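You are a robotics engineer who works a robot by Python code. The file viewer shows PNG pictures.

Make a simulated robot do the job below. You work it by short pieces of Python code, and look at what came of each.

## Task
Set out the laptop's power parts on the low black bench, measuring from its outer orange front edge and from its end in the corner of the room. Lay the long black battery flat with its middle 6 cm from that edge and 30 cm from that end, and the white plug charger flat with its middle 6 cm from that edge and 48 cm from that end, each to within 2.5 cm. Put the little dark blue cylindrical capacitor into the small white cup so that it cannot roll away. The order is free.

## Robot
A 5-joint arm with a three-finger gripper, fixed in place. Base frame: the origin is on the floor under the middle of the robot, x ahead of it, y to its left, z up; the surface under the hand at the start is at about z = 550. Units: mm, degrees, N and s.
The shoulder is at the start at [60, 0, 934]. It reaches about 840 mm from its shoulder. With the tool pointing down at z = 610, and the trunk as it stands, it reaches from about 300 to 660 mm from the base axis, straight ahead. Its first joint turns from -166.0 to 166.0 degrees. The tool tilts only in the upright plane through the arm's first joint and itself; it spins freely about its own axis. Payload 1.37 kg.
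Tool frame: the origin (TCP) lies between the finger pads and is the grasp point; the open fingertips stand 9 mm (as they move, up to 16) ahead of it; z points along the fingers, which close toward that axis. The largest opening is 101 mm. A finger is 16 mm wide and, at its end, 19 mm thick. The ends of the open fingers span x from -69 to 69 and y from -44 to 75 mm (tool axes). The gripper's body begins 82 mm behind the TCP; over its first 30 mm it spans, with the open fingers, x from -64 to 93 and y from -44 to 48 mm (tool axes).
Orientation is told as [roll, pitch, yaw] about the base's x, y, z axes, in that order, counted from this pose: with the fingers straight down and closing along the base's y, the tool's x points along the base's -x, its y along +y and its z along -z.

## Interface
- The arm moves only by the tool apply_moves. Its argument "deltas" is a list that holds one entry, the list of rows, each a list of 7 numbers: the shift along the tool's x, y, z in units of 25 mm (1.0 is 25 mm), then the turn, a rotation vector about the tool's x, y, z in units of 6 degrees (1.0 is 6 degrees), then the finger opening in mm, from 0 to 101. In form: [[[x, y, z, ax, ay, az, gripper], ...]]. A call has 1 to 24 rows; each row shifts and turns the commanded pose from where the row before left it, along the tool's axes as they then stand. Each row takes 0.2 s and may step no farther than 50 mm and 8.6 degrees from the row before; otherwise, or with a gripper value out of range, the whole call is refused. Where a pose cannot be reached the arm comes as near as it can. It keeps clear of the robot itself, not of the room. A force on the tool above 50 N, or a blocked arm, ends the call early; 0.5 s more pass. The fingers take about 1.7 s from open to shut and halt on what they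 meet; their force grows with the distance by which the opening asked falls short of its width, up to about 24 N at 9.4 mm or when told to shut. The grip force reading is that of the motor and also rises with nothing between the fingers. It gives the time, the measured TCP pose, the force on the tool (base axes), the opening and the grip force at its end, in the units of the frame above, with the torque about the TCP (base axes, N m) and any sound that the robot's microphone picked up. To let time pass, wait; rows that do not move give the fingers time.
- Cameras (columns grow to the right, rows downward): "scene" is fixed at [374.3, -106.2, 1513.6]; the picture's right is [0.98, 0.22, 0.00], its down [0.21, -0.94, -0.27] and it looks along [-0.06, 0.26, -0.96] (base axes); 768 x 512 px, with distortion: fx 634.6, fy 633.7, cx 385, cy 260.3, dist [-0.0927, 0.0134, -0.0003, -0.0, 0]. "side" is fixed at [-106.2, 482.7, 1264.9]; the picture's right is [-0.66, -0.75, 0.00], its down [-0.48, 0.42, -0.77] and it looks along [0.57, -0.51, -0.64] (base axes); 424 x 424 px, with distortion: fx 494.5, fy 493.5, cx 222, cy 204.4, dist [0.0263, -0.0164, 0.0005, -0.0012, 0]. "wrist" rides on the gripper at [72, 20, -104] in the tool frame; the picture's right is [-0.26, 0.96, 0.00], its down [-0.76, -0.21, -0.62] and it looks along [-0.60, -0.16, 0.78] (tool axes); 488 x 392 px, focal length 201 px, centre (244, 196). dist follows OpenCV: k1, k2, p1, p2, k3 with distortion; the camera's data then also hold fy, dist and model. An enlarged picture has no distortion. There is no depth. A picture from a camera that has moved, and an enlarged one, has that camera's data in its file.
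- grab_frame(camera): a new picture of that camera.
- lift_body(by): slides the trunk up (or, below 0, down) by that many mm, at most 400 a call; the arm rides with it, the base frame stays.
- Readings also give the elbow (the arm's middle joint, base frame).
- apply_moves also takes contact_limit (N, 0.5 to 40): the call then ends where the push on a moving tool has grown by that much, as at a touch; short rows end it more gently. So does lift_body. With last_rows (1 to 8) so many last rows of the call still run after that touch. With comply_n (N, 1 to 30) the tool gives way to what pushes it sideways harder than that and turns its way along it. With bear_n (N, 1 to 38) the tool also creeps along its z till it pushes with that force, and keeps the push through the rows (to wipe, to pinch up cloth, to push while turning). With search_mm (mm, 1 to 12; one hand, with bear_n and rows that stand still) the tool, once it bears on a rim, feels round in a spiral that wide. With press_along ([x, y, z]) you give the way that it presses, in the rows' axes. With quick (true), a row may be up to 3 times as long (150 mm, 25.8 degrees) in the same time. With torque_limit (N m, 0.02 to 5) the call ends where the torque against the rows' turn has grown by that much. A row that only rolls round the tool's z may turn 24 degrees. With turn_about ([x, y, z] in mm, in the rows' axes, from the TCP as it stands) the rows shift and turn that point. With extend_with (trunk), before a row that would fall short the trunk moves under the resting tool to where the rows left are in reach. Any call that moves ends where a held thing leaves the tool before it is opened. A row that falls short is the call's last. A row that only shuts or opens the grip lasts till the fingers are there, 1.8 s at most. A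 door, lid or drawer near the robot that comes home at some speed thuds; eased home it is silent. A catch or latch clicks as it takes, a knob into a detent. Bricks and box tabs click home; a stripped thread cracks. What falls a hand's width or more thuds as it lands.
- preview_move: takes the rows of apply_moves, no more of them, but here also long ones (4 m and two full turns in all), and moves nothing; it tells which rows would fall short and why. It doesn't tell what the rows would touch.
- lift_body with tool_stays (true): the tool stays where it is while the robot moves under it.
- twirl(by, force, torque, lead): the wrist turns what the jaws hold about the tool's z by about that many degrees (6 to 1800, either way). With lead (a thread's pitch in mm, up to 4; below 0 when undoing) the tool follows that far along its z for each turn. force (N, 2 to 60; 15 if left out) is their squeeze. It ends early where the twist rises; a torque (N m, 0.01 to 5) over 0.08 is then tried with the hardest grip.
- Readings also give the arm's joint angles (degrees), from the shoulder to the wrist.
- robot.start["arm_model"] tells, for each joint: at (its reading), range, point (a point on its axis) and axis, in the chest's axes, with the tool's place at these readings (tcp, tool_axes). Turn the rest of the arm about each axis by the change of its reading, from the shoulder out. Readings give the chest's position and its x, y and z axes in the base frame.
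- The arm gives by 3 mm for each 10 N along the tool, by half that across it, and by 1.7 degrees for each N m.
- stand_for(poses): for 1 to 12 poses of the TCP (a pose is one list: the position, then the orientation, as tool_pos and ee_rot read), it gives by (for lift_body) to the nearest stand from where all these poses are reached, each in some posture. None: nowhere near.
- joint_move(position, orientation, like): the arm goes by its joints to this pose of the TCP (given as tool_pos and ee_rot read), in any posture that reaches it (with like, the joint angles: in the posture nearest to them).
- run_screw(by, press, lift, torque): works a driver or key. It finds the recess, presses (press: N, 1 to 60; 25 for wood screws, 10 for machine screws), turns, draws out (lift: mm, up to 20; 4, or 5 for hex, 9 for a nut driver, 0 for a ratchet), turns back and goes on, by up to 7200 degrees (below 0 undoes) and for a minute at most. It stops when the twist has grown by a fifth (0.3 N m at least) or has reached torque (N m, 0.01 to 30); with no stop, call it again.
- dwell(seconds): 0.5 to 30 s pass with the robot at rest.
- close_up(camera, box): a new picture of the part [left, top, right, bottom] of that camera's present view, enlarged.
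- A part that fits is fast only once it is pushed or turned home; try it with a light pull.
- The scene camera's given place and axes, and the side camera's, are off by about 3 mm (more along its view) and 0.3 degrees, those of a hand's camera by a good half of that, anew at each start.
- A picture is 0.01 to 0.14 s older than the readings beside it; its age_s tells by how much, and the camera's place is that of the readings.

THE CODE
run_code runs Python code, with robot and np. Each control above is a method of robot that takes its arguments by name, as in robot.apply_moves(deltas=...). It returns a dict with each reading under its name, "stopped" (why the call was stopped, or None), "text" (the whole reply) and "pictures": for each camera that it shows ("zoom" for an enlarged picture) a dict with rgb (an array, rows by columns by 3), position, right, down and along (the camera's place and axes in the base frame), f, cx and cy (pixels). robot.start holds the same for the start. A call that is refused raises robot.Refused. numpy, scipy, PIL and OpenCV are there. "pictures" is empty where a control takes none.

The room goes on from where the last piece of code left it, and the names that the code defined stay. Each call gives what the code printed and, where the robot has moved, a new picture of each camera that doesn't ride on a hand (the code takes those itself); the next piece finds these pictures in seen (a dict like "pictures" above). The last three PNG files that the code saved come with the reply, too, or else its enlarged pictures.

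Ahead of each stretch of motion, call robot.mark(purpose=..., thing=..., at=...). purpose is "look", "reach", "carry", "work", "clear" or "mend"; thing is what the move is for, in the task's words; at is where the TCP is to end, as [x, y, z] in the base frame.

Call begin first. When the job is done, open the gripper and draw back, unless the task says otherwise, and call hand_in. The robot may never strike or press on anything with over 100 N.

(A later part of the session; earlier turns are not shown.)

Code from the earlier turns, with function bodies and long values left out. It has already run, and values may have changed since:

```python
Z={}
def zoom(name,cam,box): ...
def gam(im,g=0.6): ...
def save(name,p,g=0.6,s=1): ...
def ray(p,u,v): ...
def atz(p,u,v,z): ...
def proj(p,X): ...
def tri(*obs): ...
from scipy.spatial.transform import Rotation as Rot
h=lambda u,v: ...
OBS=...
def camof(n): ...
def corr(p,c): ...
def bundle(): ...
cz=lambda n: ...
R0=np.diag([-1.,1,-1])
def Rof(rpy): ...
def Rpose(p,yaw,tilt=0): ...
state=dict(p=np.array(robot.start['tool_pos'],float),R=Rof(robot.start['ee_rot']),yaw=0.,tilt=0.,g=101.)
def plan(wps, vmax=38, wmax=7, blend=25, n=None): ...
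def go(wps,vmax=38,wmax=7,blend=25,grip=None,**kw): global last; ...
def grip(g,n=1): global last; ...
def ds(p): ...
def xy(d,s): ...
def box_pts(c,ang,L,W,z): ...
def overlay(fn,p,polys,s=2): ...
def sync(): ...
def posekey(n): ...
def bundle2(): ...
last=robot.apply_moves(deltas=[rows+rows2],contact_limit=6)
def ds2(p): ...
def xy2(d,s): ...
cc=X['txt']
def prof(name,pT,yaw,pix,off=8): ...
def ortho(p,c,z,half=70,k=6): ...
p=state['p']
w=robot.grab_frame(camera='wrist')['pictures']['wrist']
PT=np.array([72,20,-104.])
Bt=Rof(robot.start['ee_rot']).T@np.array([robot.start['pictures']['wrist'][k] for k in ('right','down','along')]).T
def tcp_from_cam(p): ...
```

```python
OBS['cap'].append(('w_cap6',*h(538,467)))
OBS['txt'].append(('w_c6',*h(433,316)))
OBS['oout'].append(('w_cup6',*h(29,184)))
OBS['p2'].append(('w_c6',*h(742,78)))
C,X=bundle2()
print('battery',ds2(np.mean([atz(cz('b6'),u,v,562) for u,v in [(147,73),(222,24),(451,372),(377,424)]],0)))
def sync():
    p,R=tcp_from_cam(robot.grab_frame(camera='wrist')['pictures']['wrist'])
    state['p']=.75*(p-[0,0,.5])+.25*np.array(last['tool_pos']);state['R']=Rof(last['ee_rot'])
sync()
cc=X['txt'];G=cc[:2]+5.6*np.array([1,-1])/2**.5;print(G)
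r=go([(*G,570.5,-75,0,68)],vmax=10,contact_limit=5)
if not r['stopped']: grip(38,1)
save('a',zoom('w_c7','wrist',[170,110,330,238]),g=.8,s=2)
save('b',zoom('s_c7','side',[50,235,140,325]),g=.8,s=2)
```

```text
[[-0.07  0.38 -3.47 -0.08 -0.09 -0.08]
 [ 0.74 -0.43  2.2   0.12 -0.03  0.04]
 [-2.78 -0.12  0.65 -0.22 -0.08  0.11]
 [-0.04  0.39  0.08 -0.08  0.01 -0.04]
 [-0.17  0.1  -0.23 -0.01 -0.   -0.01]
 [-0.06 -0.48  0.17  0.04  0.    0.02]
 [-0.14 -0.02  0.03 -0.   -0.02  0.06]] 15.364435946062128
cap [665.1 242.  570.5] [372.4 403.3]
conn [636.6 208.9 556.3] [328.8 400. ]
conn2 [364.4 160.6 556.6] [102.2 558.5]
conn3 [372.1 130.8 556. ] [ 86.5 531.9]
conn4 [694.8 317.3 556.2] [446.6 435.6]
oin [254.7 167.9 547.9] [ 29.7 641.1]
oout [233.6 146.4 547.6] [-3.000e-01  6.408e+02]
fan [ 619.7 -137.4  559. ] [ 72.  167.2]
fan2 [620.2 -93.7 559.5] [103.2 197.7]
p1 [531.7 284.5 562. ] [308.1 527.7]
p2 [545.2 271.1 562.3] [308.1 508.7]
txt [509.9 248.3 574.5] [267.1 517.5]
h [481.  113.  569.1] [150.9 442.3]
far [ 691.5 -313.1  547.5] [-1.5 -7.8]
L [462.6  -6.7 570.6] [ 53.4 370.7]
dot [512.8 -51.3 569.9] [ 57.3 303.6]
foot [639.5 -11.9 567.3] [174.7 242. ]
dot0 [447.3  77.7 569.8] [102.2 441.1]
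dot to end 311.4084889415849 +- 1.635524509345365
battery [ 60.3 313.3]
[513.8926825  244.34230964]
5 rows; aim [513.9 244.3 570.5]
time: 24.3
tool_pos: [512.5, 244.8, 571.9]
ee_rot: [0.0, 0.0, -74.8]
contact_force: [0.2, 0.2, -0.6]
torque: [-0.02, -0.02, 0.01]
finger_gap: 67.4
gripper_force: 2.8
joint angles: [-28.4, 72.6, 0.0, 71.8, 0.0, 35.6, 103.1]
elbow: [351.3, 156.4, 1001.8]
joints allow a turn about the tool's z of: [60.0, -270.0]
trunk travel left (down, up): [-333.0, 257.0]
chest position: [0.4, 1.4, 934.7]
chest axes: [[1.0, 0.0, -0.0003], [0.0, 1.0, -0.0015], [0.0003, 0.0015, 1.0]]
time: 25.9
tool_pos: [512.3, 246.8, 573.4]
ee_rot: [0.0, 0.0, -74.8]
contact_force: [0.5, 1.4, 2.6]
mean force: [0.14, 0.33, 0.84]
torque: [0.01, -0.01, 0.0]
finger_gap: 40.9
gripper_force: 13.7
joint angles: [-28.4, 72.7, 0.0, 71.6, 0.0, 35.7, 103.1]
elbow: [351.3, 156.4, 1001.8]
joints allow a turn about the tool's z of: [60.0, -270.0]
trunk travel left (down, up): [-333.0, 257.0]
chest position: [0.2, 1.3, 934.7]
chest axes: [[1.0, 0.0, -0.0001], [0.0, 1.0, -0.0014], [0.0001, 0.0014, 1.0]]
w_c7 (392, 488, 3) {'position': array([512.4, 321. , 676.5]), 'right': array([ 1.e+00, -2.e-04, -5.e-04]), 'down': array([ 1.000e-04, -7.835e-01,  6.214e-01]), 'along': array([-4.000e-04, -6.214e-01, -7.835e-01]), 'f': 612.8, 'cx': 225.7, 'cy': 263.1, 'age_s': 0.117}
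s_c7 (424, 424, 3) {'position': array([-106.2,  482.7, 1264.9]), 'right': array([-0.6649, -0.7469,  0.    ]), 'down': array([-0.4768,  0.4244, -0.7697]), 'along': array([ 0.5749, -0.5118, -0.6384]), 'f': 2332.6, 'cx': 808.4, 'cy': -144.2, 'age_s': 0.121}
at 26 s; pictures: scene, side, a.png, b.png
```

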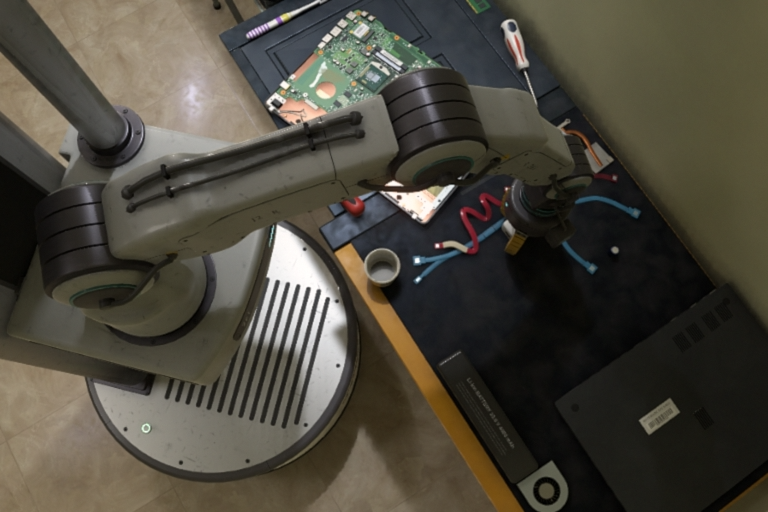

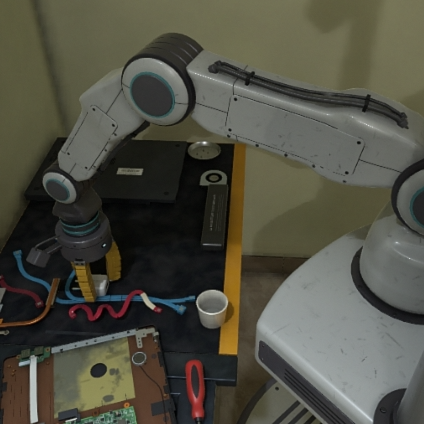

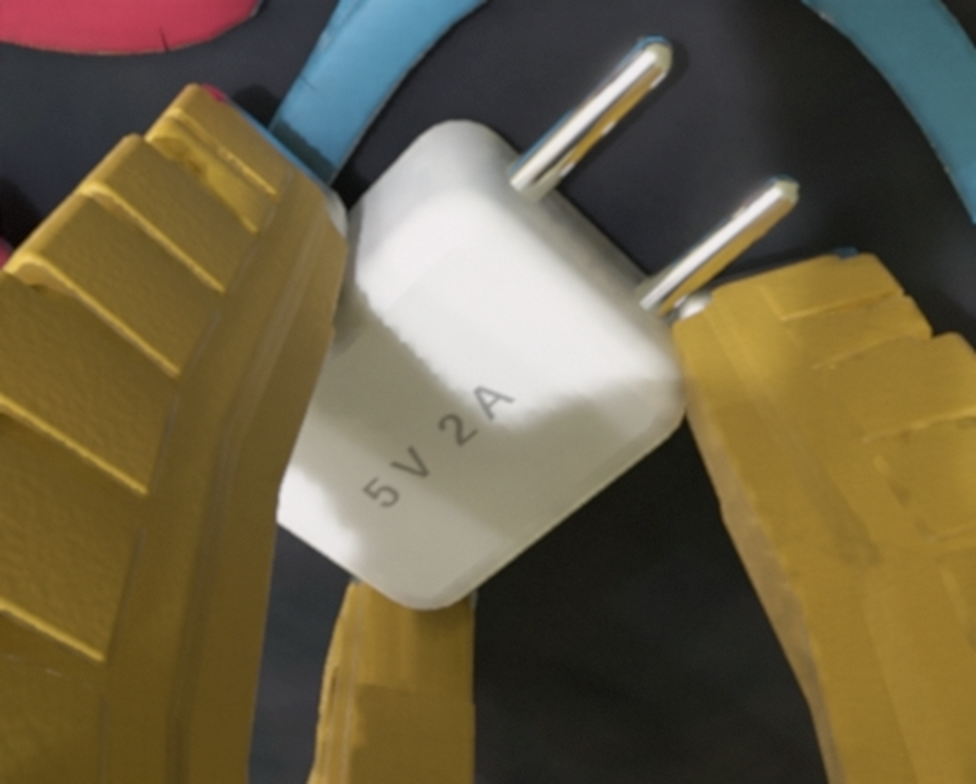

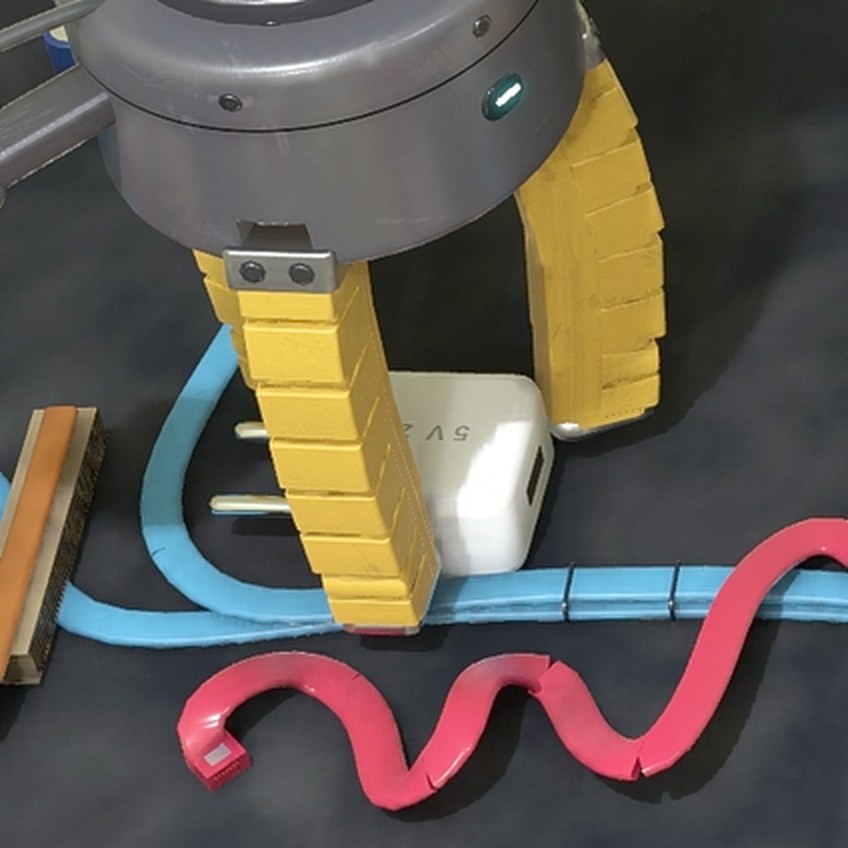

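```python
sync();p=state['p'].copy();print(p)
cnow=atz(cz('w_c7'),*h(438,447),574.3);off=p[:2]-cnow[:2];print(cnow,off)
T=xy(56.5,471.5)+off
robot.mark(purpose='carry',thing='white plug charger',at=[float(T[0]),float(T[1]),float(p[2])])
r=go([(p[0],p[1],610,-75,0,35),(*T,610,-75,0,35),(*T,p[2]-.3,-75,0,35)],vmax=22,blend=22,grip=35)
save('a',zoom('w_c8','wrist',[170,110,330,238]),g=.8,s=2)
save('b',zoom('s_c8','side',[165,235,255,325]),g=.8,s=2)
```

```text
[512.12907963 246.39972882 572.35184238]
[508.0016117  249.75627486 574.3       ] [ 4.12746793 -3.35654604]
15 rows; aim [397.7  63.5 572.1]
time: 29.6
tool_pos: [401.5, 62.4, 572.5]
ee_rot: [0.0, 0.1, -74.8]
contact_force: [0.0, -0.9, 2.0]
torque: [0.0, 0.0, 0.01]
finger_gap: 40.1
gripper_force: 16.0
joint angles: [-10.1, 60.4, 0.0, 119.6, 0.0, 0.0, 84.8]
elbow: [364.2, 54.3, 1073.2]
joints allow a turn about the tool's z of: [80.0, -250.0]
trunk travel left (down, up): [-333.0, 257.0]
chest position: [0.0, 0.8, 934.7]
chest axes: [[1.0, -0.0001, 0.0001], [0.0001, 1.0, -0.0008], [-0.0001, 0.0008, 1.0]]
w_c8 (392, 488, 3) {'position': array([400. , 135.9, 677.4]), 'right': array([ 1.0e+00, -1.3e-03,  9.0e-04]), 'down': array([-0.0016, -0.7838,  0.621 ]), 'along': array([-1.000e-04, -6.210e-01, -7.838e-01]), 'f': 612.8, 'cx': 225.7, 'cy': 263.1, 'age_s': 0.128}
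s_c8 (424, 424, 3) {'position': array([-106.2,  482.7, 1264.9]), 'right': array([-0.6649, -0.7469,  0.    ]), 'down': array([-0.4768,  0.4244, -0.7697]), 'along': array([ 0.5749, -0.5118, -0.6384]), 'f': 2330.4, 'cx': 268.3, 'cy': -144.5, 'age_s': 0.132}
at 30 s; pictures: scene, side, a.png, b.png
```

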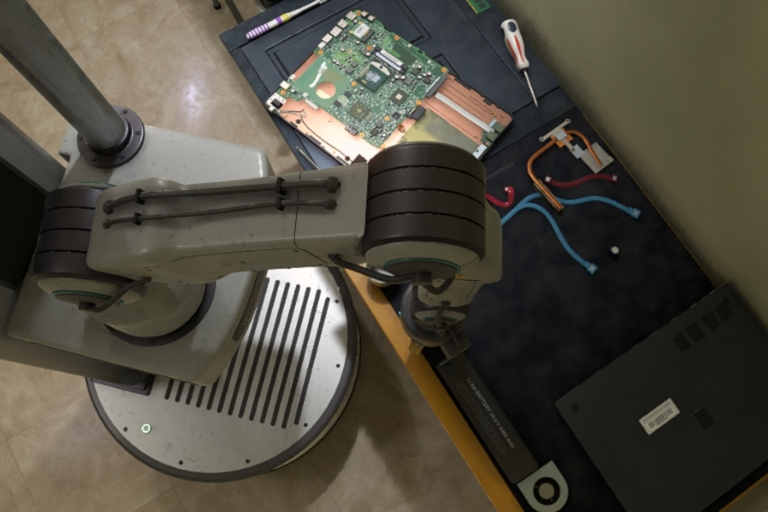

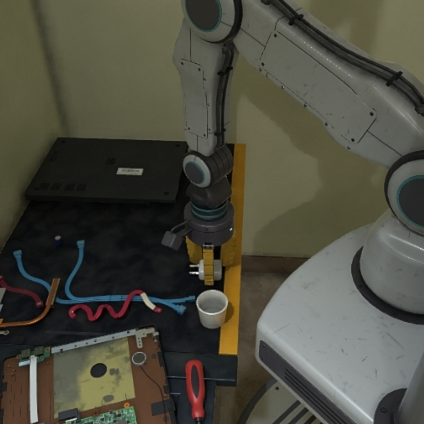

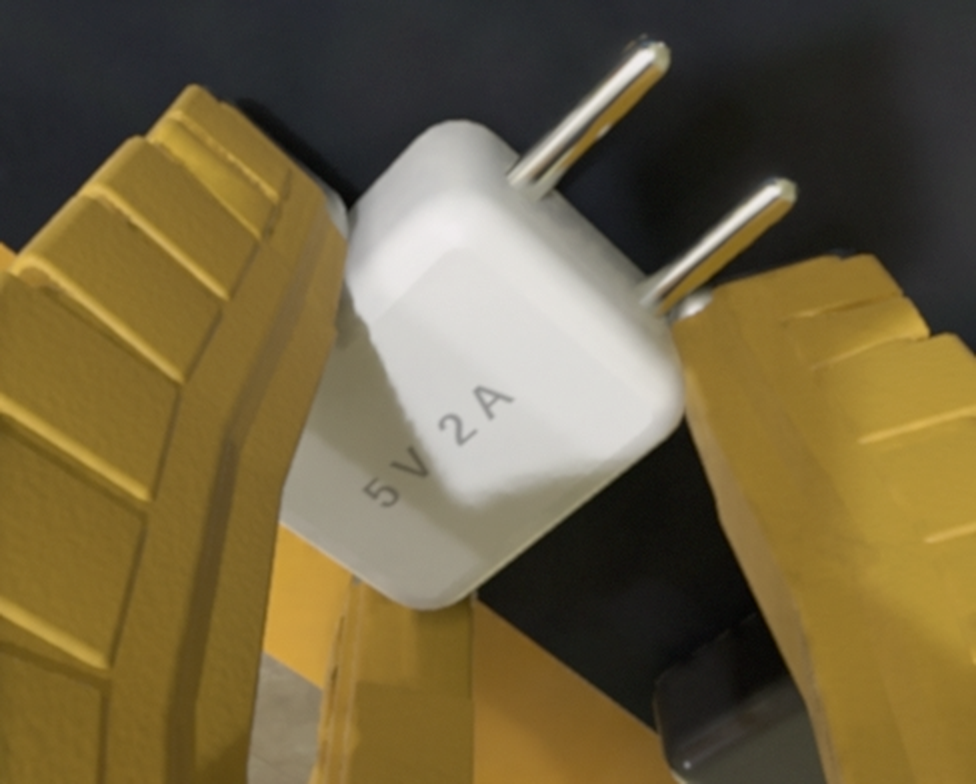

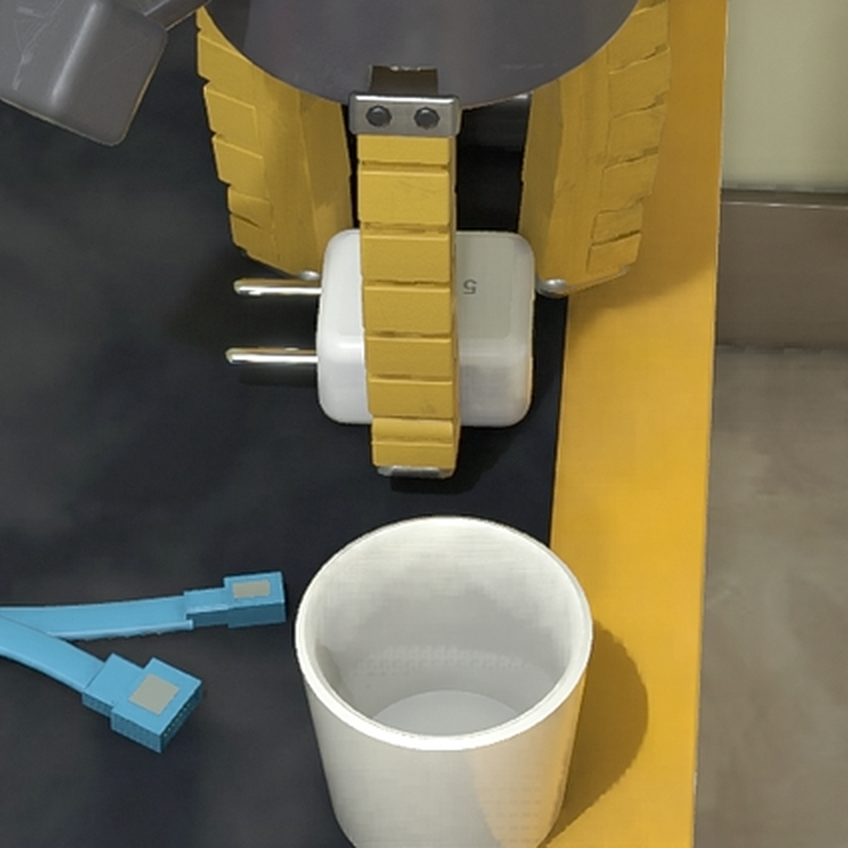

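```python
P2=tri((cz('w_c8'),*h(793,182)),(cz('s_c8'),*h(233,287)));print('prong',P2)
print('charger',ds(atz(cz('w_c8'),*h(438,447),574.3))+[1,8])
robot.mark(purpose='clear',thing='white plug charger',at=[400.,62.,572.5])
grip(62);sync();p=state['p'].copy()
cap=X['cap'].copy()
robot.mark(purpose='reach',thing='little dark blue cylindrical capacitor',at=[float(cap[0]),float(cap[1]),569.])
wp=[(p[0],p[1],635,-75,0,62),(cap[0]-1,cap[1],660,-66,14,38)]
print(robot.preview_move(deltas=[plan(wp,vmax=34,blend=30)[0]])['text'])
r=go(wp,vmax=34,blend=30)
if not r['stopped']:
    last=robot.lift_body(by=-60);print(last['text'])
sync();print(state['p'])
save('a',zoom('w_k1','wrist',[170,100,330,228]),g=.7,s=2)
save('b',zoom('s_k1','side',[15,185,105,275]),g=.7,s=2)
save('c',zoom('k1','scene',[560,205,680,285]))
```

```text
prong (array([429.3,  88.9, 566.5]), [np.float64(0.1), np.float64(0.1)])
charger [ 57.  476.1]
time: 30.3
tool_pos: [400.4, 61.1, 571.2]
ee_rot: [0.0, 0.1, -74.8]
contact_force: [-0.6, -0.1, 0.6]
mean force: [-0.24, -0.48, 0.62]
torque: [0.03, 0.01, -0.01]
finger_gap: 61.1
gripper_force: 2.3
joint angles: [-10.1, 60.5, 0.0, 119.7, 0.0, -0.2, 84.8]
elbow: [362.9, 55.7, 1068.8]
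joints allow a turn about the tool's z of: [80.0, -250.0]
trunk travel left (down, up): [-333.0, 257.0]
chest position: [0.2, 0.9, 934.7]
chest axes: [[1.0, 0.0001, -0.0001], [-0.0001, 1.0, -0.0009], [0.0001, 0.0009, 1.0]]
every row is in reach
14 rows; aim [664.1 242.  660. ]
time: 33.6
tool_pos: [662.0, 242.7, 659.5]
ee_rot: [14.0, -0.6, -65.9]
contact_force: [0.5, -0.4, 0.0]
torque: [-0.03, 0.02, 0.0]
finger_gap: 37.6
gripper_force: 3.4
joint angles: [-21.8, 78.4, 0.0, 36.6, 0.0, 50.9, 87.7]
elbow: [375.9, 125.7, 970.7]
joints allow a turn about the tool's z of: [80.0, -260.0]
trunk travel left (down, up): [-333.0, 257.0]
chest position: [0.5, 1.3, 934.7]
chest axes: [[1.0, 0.0, -0.0005], [0.0, 1.0, -0.0013], [0.0005, 0.0013, 1.0]]
time: 34.9
tool_pos: [663.3, 242.0, 599.9]
ee_rot: [14.1, -0.6, -65.9]
contact_force: [0.7, 0.4, -0.1]
torque: [0.01, 0.02, -0.01]
finger_gap: 37.6
gripper_force: 2.8
joint angles: [-21.8, 78.3, 0.0, 36.6, 0.0, 50.8, 87.7]
elbow: [372.9, 125.7, 906.6]
trunk travel left (down, up): [-273.0, 317.0]
chest position: [0.3, 0.7, 874.1]
chest axes: [[1.0, 0.0, -0.0005], [0.0, 1.0, -0.0013], [0.0005, 0.0013, 1.0]]
[661.89786226 241.8774248  600.90908594]
w_k1 (392, 488, 3) {'position': array([626.3, 306.1, 706.8]), 'right': array([0.961 , 0.1409, 0.2379]), 'down': array([-0.0169, -0.8289,  0.5592]), 'along': array([ 0.2759, -0.5414, -0.7942]), 'f': 612.8, 'cx': 225.7, 'cy': 293.6, 'age_s': 0.11}
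s_k1 (424, 424, 3) {'position': array([-106.2,  482.7, 1264.9]), 'right': array([-0.6649, -0.7469,  0.    ]), 'down': array([-0.4768,  0.4244, -0.7697]), 'along': array([ 0.5749, -0.5118, -0.6384]), 'f': 2330.4, 'cx': 971.7, 'cy': 91.4, 'age_s': 0.113}
k1 (512, 768, 3) {'position': array([ 374.3, -106.2, 1513.6]), 'right': array([0.9756, 0.2196, 0.    ]), 'down': array([ 0.2117, -0.9404, -0.2662]), 'along': array([-0.0585,  0.2597, -0.9639]), 'f': 3897.0, 'cx': -1082.5, 'cy': 351.9, 'age_s': 0.12}
at 35 s; pictures: scene, side, a.png, b.png, c.png
```

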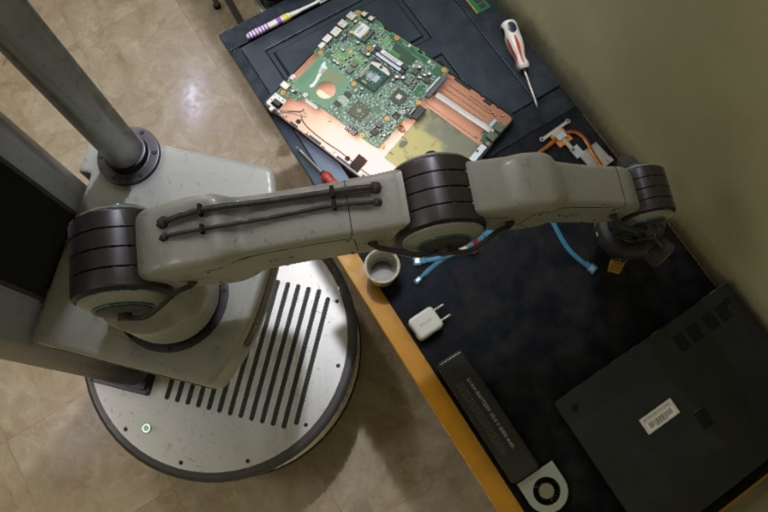

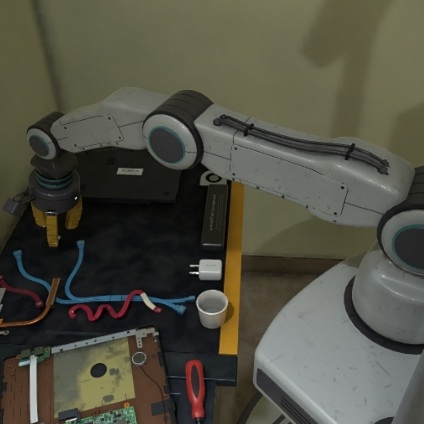

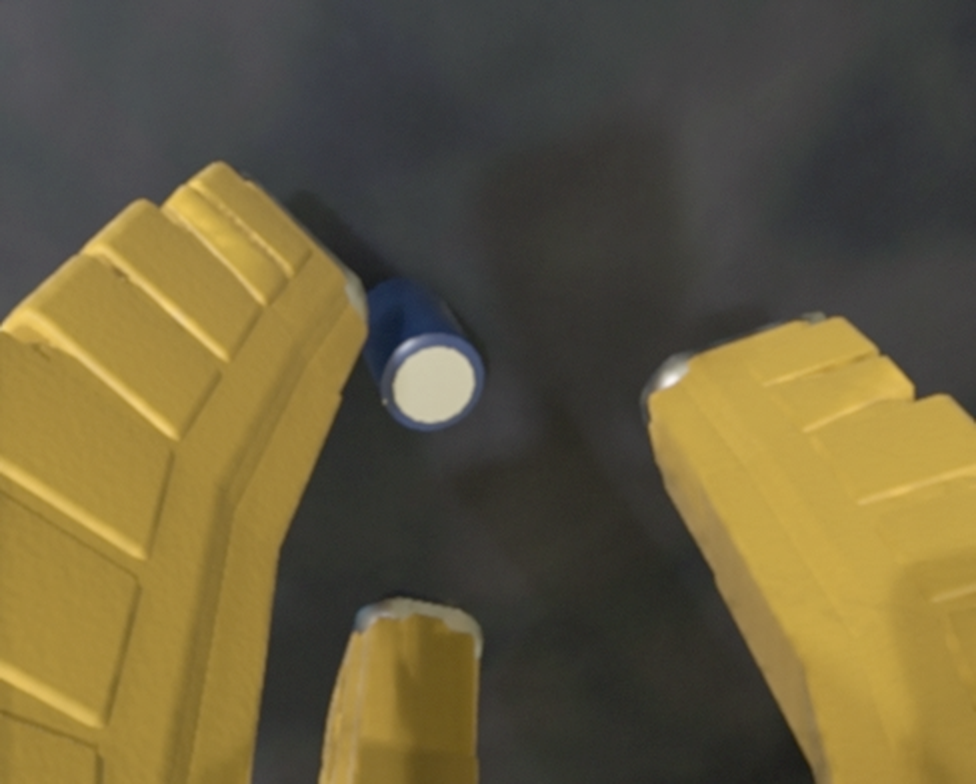

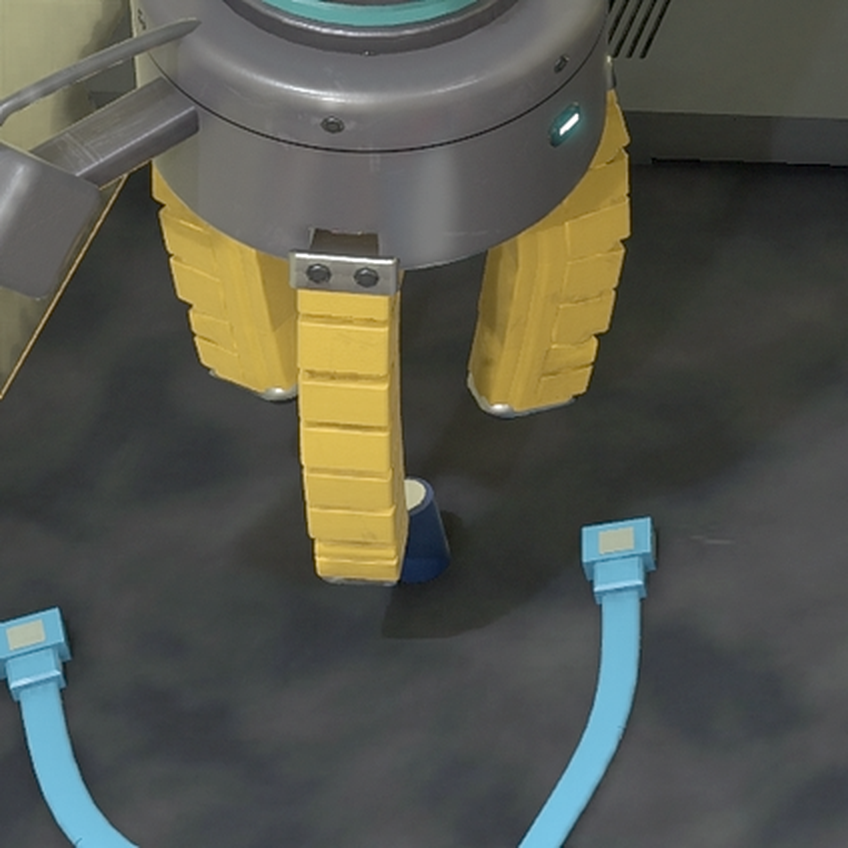

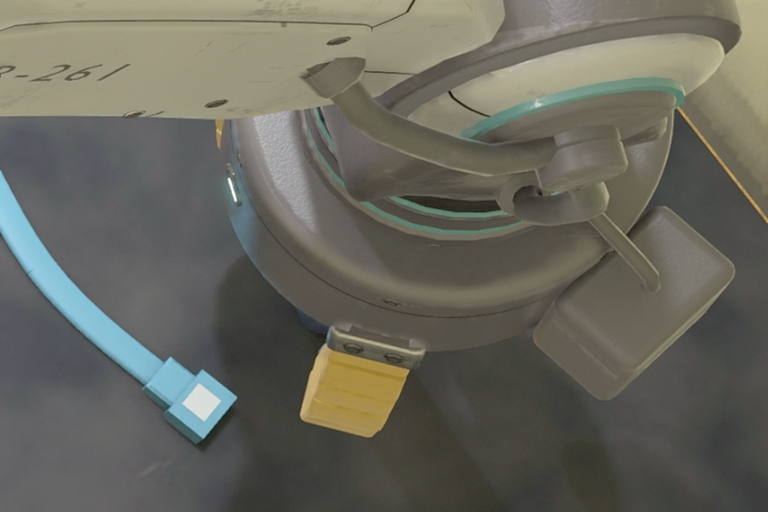

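```python
pT,RT=tcp_from_cam(Z['w_k1']);print(pT)
print('cap now',tri((cz('w_k1'),*h(434,383)),(cz('cap'),383,239),(cz('s_cap'),224.5,106)),atz(cz('w_k1'),*h(434,383),570.5),atz(Z['w_k1'],*h(434,383),570.5))
def fing(pT,RT,ri=20.5,ai=9,ro=40,ao=13):
    out=[]
    for a in np.radians([-30,90,210]):
        e=np.array([np.cos(a),np.sin(a),0]);t=np.array([-e[1],e[0],0]);z=np.array([0,0,1.])
        out.append([pT+RT@(e*r+t*w+z*k) for r,w,k in [(ri,8,ai),(ro,8,ao),(ro,-8,ao),(ri,-8,ai)]])
    return out
def circ(c,r,z): return [np.array([c[0]+r*np.cos(a),c[1]+r*np.sin(a),z]) for a in np.linspace(0,2*np.pi,30)]
M=fing(pT,RT)+[circ(cap,6.5,570),circ(cap,6.5,550)]
overlay('a',cz('w_k1'),M);overlay('b',cz('s_k1'),M);overlay('c',cz('k1'),M,s=1)
```

```text
[661.43048301 241.8365664  601.74544792]
cap now (array([664.8, 242.4, 570.1]), [np.float64(1.1), np.float64(0.5), np.float64(0.7)]) [663.83864021 243.41755842 570.5       ] [666.78701747 244.14821763 570.5       ]
at 35 s; pictures: a.png, b.png, c.png
```

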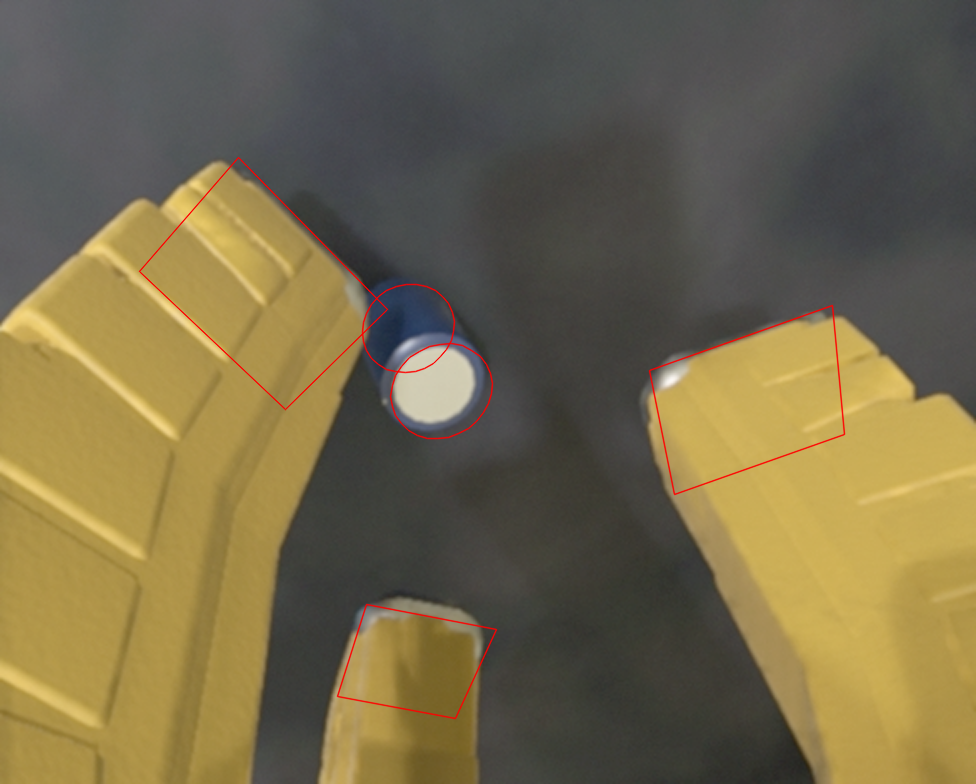

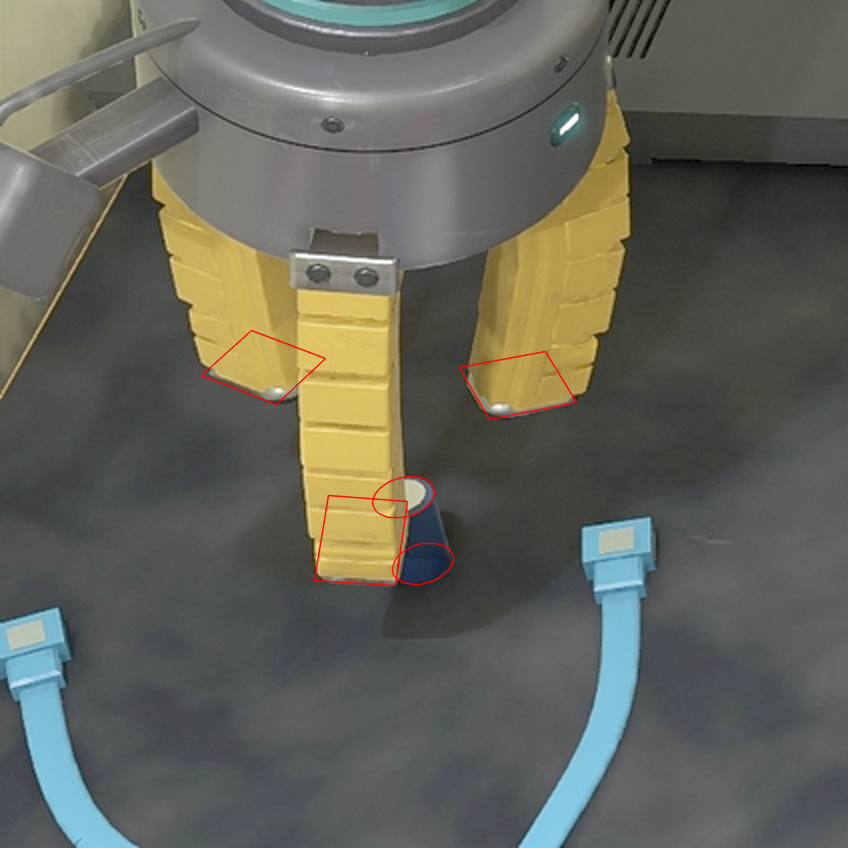

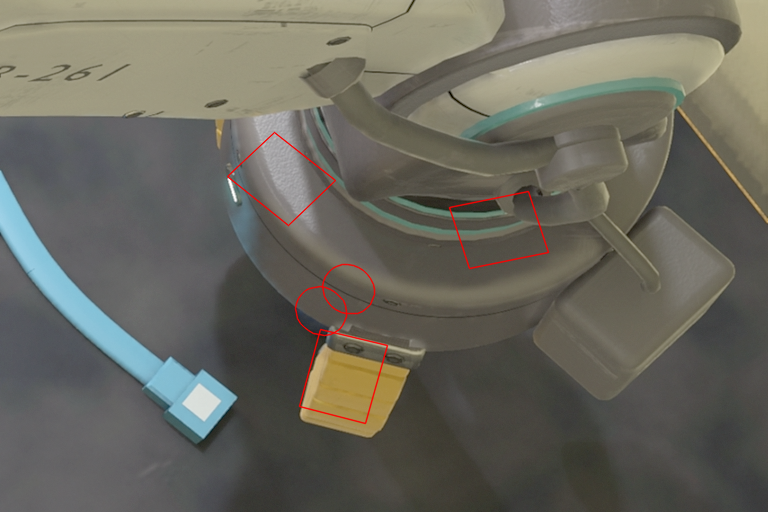

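```python
state['p']=pT.copy();state['tilt']=14;state['yaw']=-66
wp=[(663.4,242.2,569.3,-66,14,26)]
print(robot.preview_move(deltas=[plan(wp,vmax=8)[0]])['text'])
r=go(wp,vmax=8,contact_limit=3)
zoom('w_k2','wrist',[195,130,305,218]);zoom('s_k2','side',[30,205,90,265])
pT,RT=tcp_from_cam(Z['w_k2']);print(pT)
print(atz(cz('w_k2'),244,196,570))
M=fing(pT,RT,ri=14,ai=7.5,ro=33,ao=13)+[circ(cap,6.5,570),circ(cap,6.5,550)]
overlay('a',cz('w_k2'),M);overlay('b',cz('s_k2'),[])
```

```text
every row is in reach
7 rows; aim [663.4 242.2 569.3]
time: 36.8
tool_pos: [663.5, 242.8, 567.9]
ee_rot: [14.4, -0.6, -66.3]
contact_force: [1.3, -1.3, 2.4]
torque: [0.03, 0.02, 0.03]
finger_gap: 25.4
gripper_force: 3.1
joint angles: [-21.9, 83.3, 0.0, 32.4, 0.0, 50.0, 88.0]
elbow: [374.6, 126.1, 879.3]
joints allow a turn about the tool's z of: [80.0, -260.0]
trunk travel left (down, up): [-273.0, 317.0]
chest position: [0.2, 0.5, 874.3]
chest axes: [[1.0, -0.0001, -0.0004], [0.0001, 1.0, -0.0012], [0.0004, 0.0012, 1.0]]
w_k2 (392, 488, 3) {'position': array([627.5, 306.2, 673.3]), 'right': array([0.9614, 0.1375, 0.2384]), 'down': array([-0.0195, -0.8299,  0.5575]), 'along': array([ 0.2745, -0.5407, -0.7952]), 'f': 891.3, 'cx': 217.4, 'cy': 293.6, 'age_s': 0.132}
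s_k2 (424, 424, 3) {'position': array([-106.2,  482.7, 1264.9]), 'right': array([-0.6649, -0.7469,  0.    ]), 'down': array([-0.4768,  0.4244, -0.7697]), 'along': array([ 0.5749, -0.5118, -0.6384]), 'f': 3498.8, 'cx': 1353.3, 'cy': -4.3, 'age_s': 0.136}
[662.46706649 242.03311971 568.12770877]
[661.63063812 251.45939028 570.        ]
at 37 s; pictures: scene, side, a.png, b.png
```

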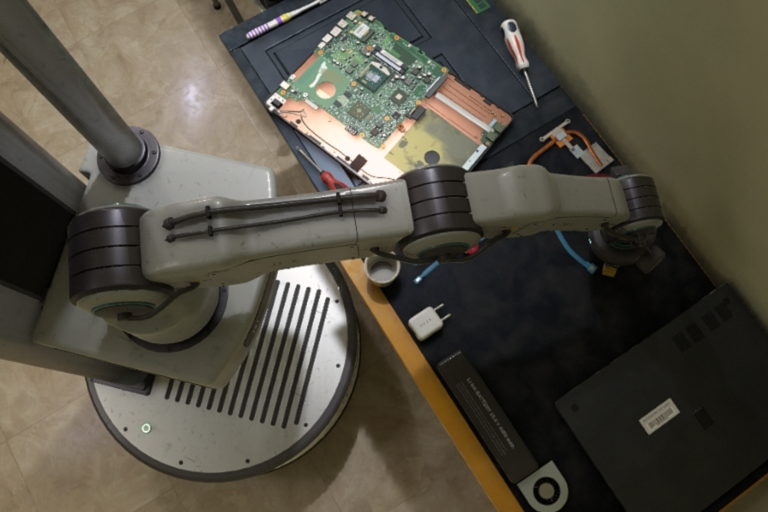

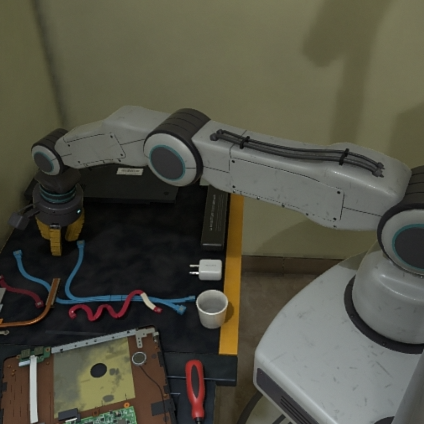

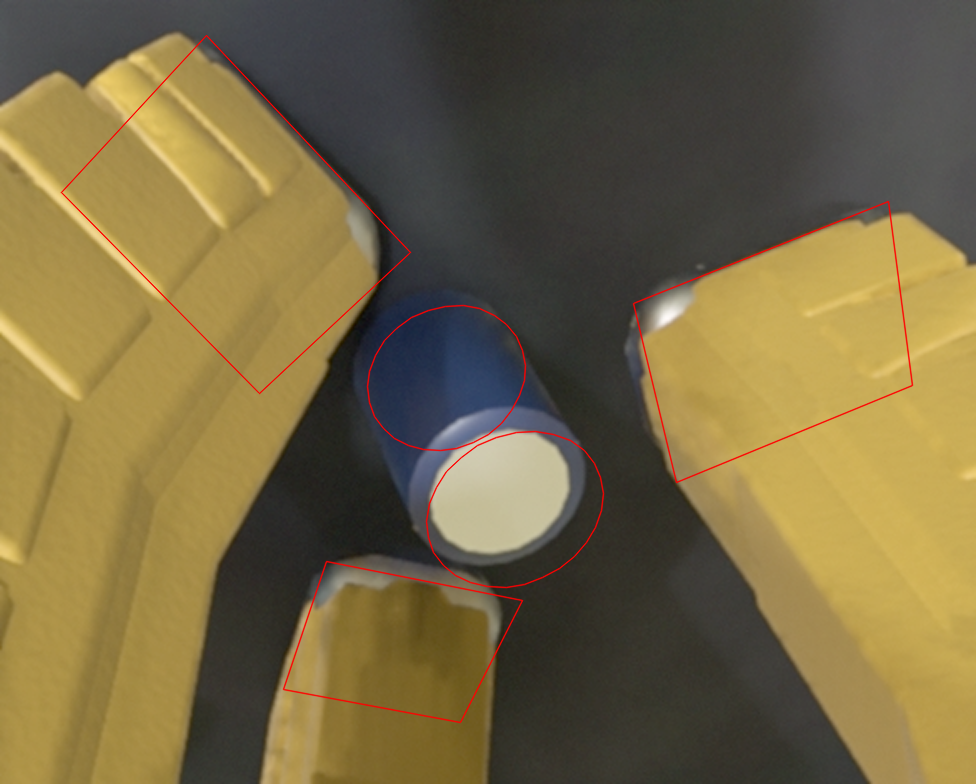

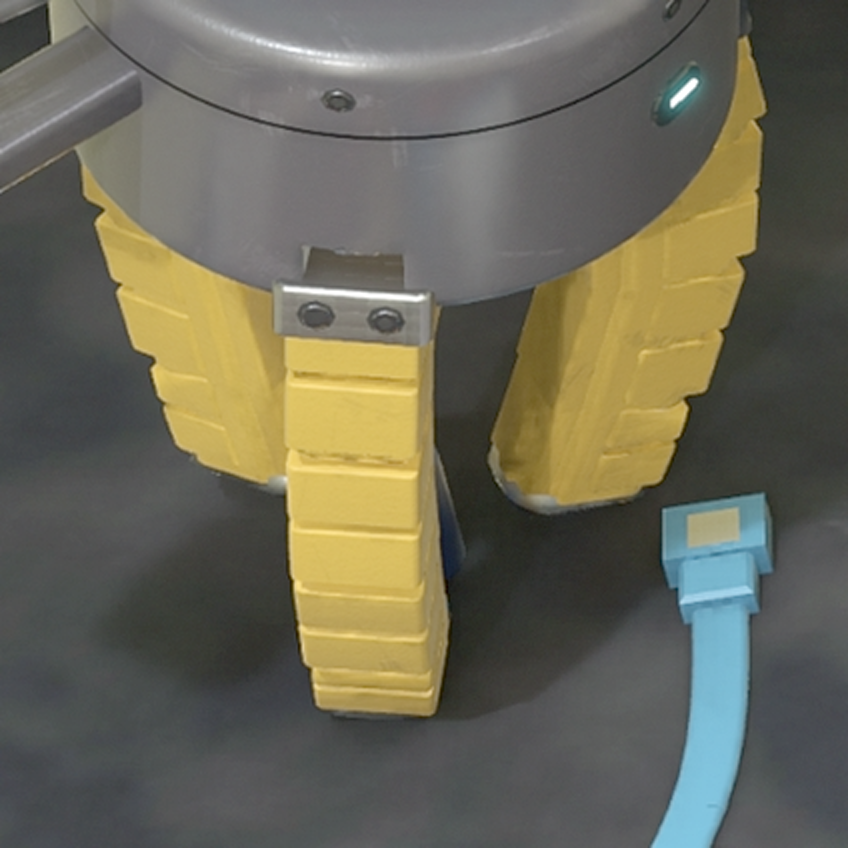

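```python
grip(2)
save('a',zoom('w_k3','wrist',[195,130,305,218]),s=2);save('b',zoom('s_k3','side',[30,205,90,265]),s=2)
save('c',zoom('ch2','scene',[350,240,470,350]),g=.8)
print('cup',tri((cz('cup'),429,293),(cz('s_c8'),*h(444,633))))
print(np.linalg.norm(atz(cz('cup'),315,293,594)-atz(cz('cup'),544,293,594)),np.linalg.norm(atz(cz('cup'),323,293,594)-atz(cz('cup'),536,293,594)))
```

```text
time: 37.8
tool_pos: [663.6, 242.8, 566.7]
ee_rot: [14.2, -0.6, -66.1]
contact_force: [0.1, 1.3, 2.2]
mean force: [-0.43, -0.03, 2.55]
torque: [0.0, 0.04, -0.03]
finger_gap: 7.1
gripper_force: 18.2
joint angles: [-21.9, 83.4, 0.0, 32.3, 0.0, 50.0, 88.0]
elbow: [375.0, 127.6, 879.4]
joints allow a turn about the tool's z of: [80.0, -260.0]
trunk travel left (down, up): [-273.0, 317.0]
chest position: [0.2, 0.7, 874.2]
chest axes: [[1.0, 0.0002, -0.0003], [-0.0002, 1.0, -0.0013], [0.0003, 0.0013, 1.0]]
w_k3 (392, 488, 3) {'position': array([627. , 307.6, 672.8]), 'right': array([0.9607, 0.1373, 0.241 ]), 'down': array([-0.0213, -0.8299,  0.5577]), 'along': array([ 0.2766, -0.5408, -0.7943]), 'f': 891.3, 'cx': 217.4, 'cy': 293.6, 'age_s': 0.128}
s_k3 (424, 424, 3) {'position': array([-106.2,  482.7, 1264.9]), 'right': array([-0.6649, -0.7469,  0.    ]), 'down': array([-0.4768,  0.4244, -0.7697]), 'along': array([ 0.5749, -0.5118, -0.6384]), 'f': 3498.8, 'cx': 1353.3, 'cy': -4.3, 'age_s': 0.131}
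ch2 (512, 768, 3) {'position': array([ 374.3, -106.2, 1513.6]), 'right': array([0.9756, 0.2196, 0.    ]), 'down': array([ 0.2117, -0.9404, -0.2662]), 'along': array([-0.0585,  0.2597, -0.9639]), 'f': 2939.2, 'cx': 267.5, 'cy': 94.2, 'age_s': 0.138}
cup (array([315. , 130. , 594.5]), [np.float64(0.1), np.float64(0.1)])
53.98367123688188 50.21188633886725
at 38 s; pictures: scene, side, a.png, b.png, c.png
```

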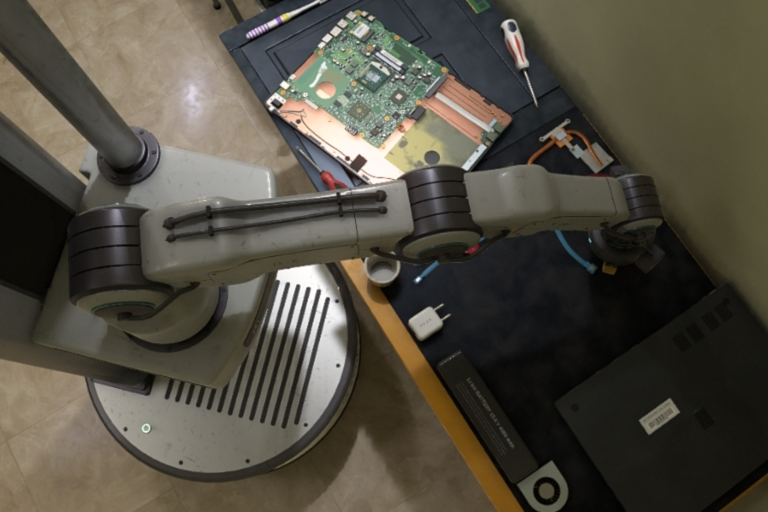

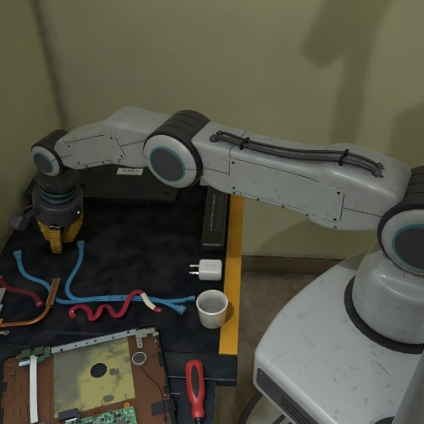

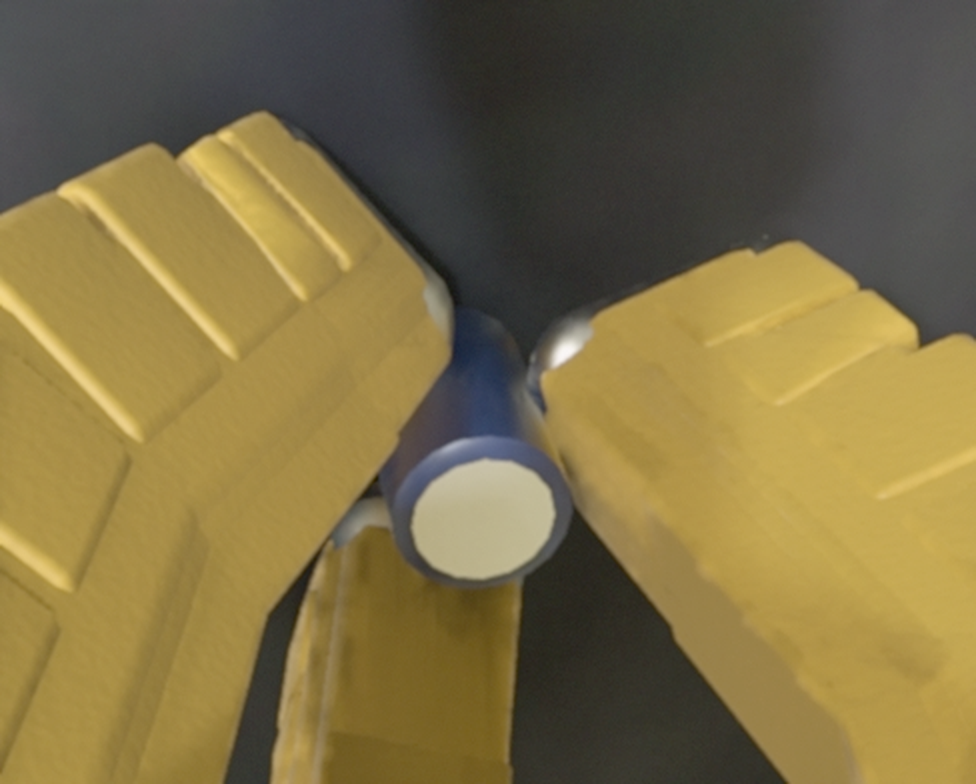

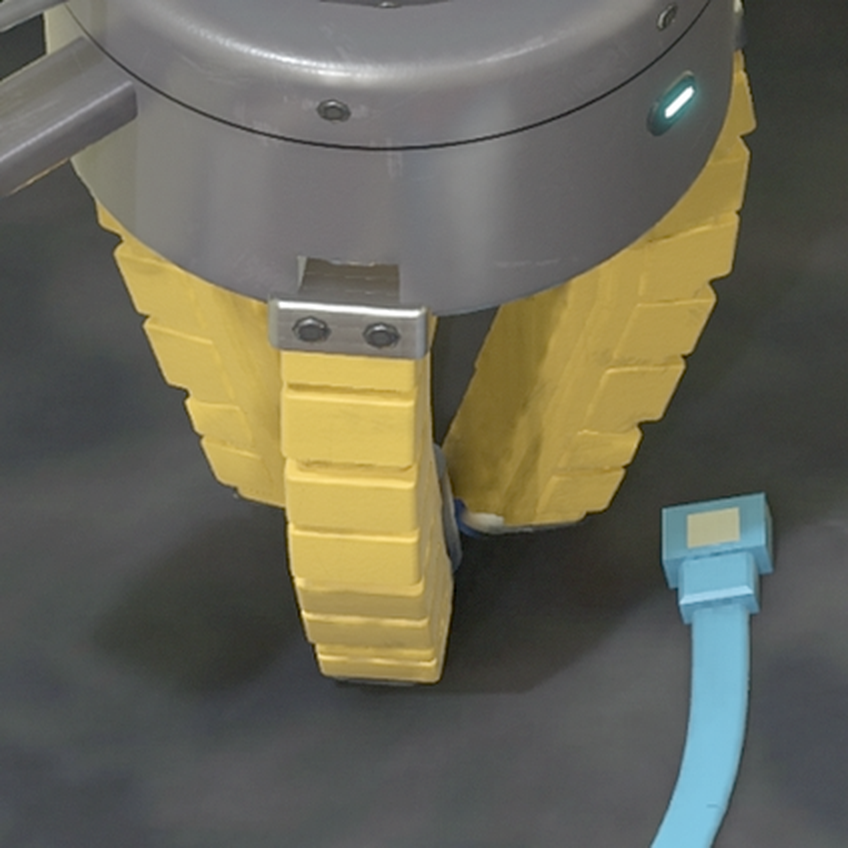

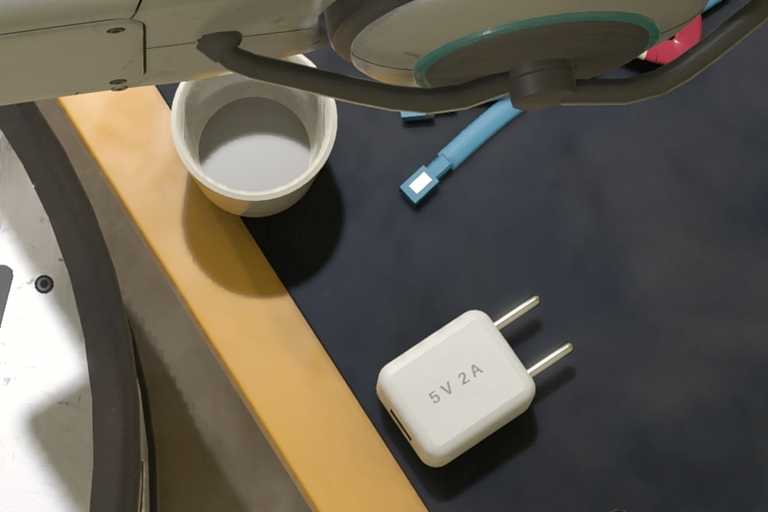

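```python
sync();p=state['p'].copy()
wp=[(p[0]-4,p[1]-1.6,632,-66,14,2),(315,130,634,-66,0,2),(315,130,619,-66,0,2)]
pv=robot.preview_move(deltas=[plan(wp,vmax=28,blend=30)[0]])['text'];print(pv)
if pv.startswith('every'):
    robot.mark(purpose='carry',thing='little dark blue cylindrical capacitor',at=[315.,130.,611.])
    r=go(wp,vmax=28,blend=30,grip=2)
    zoom('w_u1','wrist',[170,100,330,228]);zoom('s_u1','side',[170,255,250,335])
    pT,RT=tcp_from_cam(Z['w_u1']);print(pT)
    overlay('a',cz('w_u1'),[circ((315,130),27,594.5)]);overlay('b',cz('s_u1'),[])
```

```text
every row is in reach
18 rows; aim [315. 130. 619.]
time: 41.8
tool_pos: [315.2, 131.0, 621.1]
ee_rot: [-0.1, -0.2, -66.5]
contact_force: [0.0, 0.1, -0.3]
torque: [0.0, 0.05, 0.01]
finger_gap: 6.9
gripper_force: 17.8
joint angles: [-26.8, 38.5, 0.0, 138.3, 0.0, 3.3, 93.2]
elbow: [270.9, 107.0, 1115.8]
joints allow a turn about the tool's z of: [80.0, -260.0]
trunk travel left (down, up): [-273.0, 317.0]
chest position: [-0.2, 0.5, 874.2]
chest axes: [[1.0, 0.0, 0.0001], [0.0, 1.0, -0.0012], [-0.0001, 0.0012, 1.0]]
w_u1 (392, 488, 3) {'position': array([305. , 204.4, 725.6]), 'right': array([ 0.9896,  0.1436, -0.0015]), 'down': array([ 0.1133, -0.7743,  0.6225]), 'along': array([ 0.0883, -0.6162, -0.7826]), 'f': 612.8, 'cx': 225.7, 'cy': 293.6, 'age_s': 0.128}
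s_u1 (424, 424, 3) {'position': array([-106.2,  482.7, 1264.9]), 'right': array([-0.6649, -0.7469,  0.    ]), 'down': array([-0.4768,  0.4244, -0.7697]), 'along': array([ 0.5749, -0.5118, -0.6384]), 'f': 2620.4, 'cx': 275.3, 'cy': -268.2, 'age_s': 0.132}
[315.33437282 130.23593959 621.71118378]
at 42 s; pictures: scene, side, a.png, b.png
```

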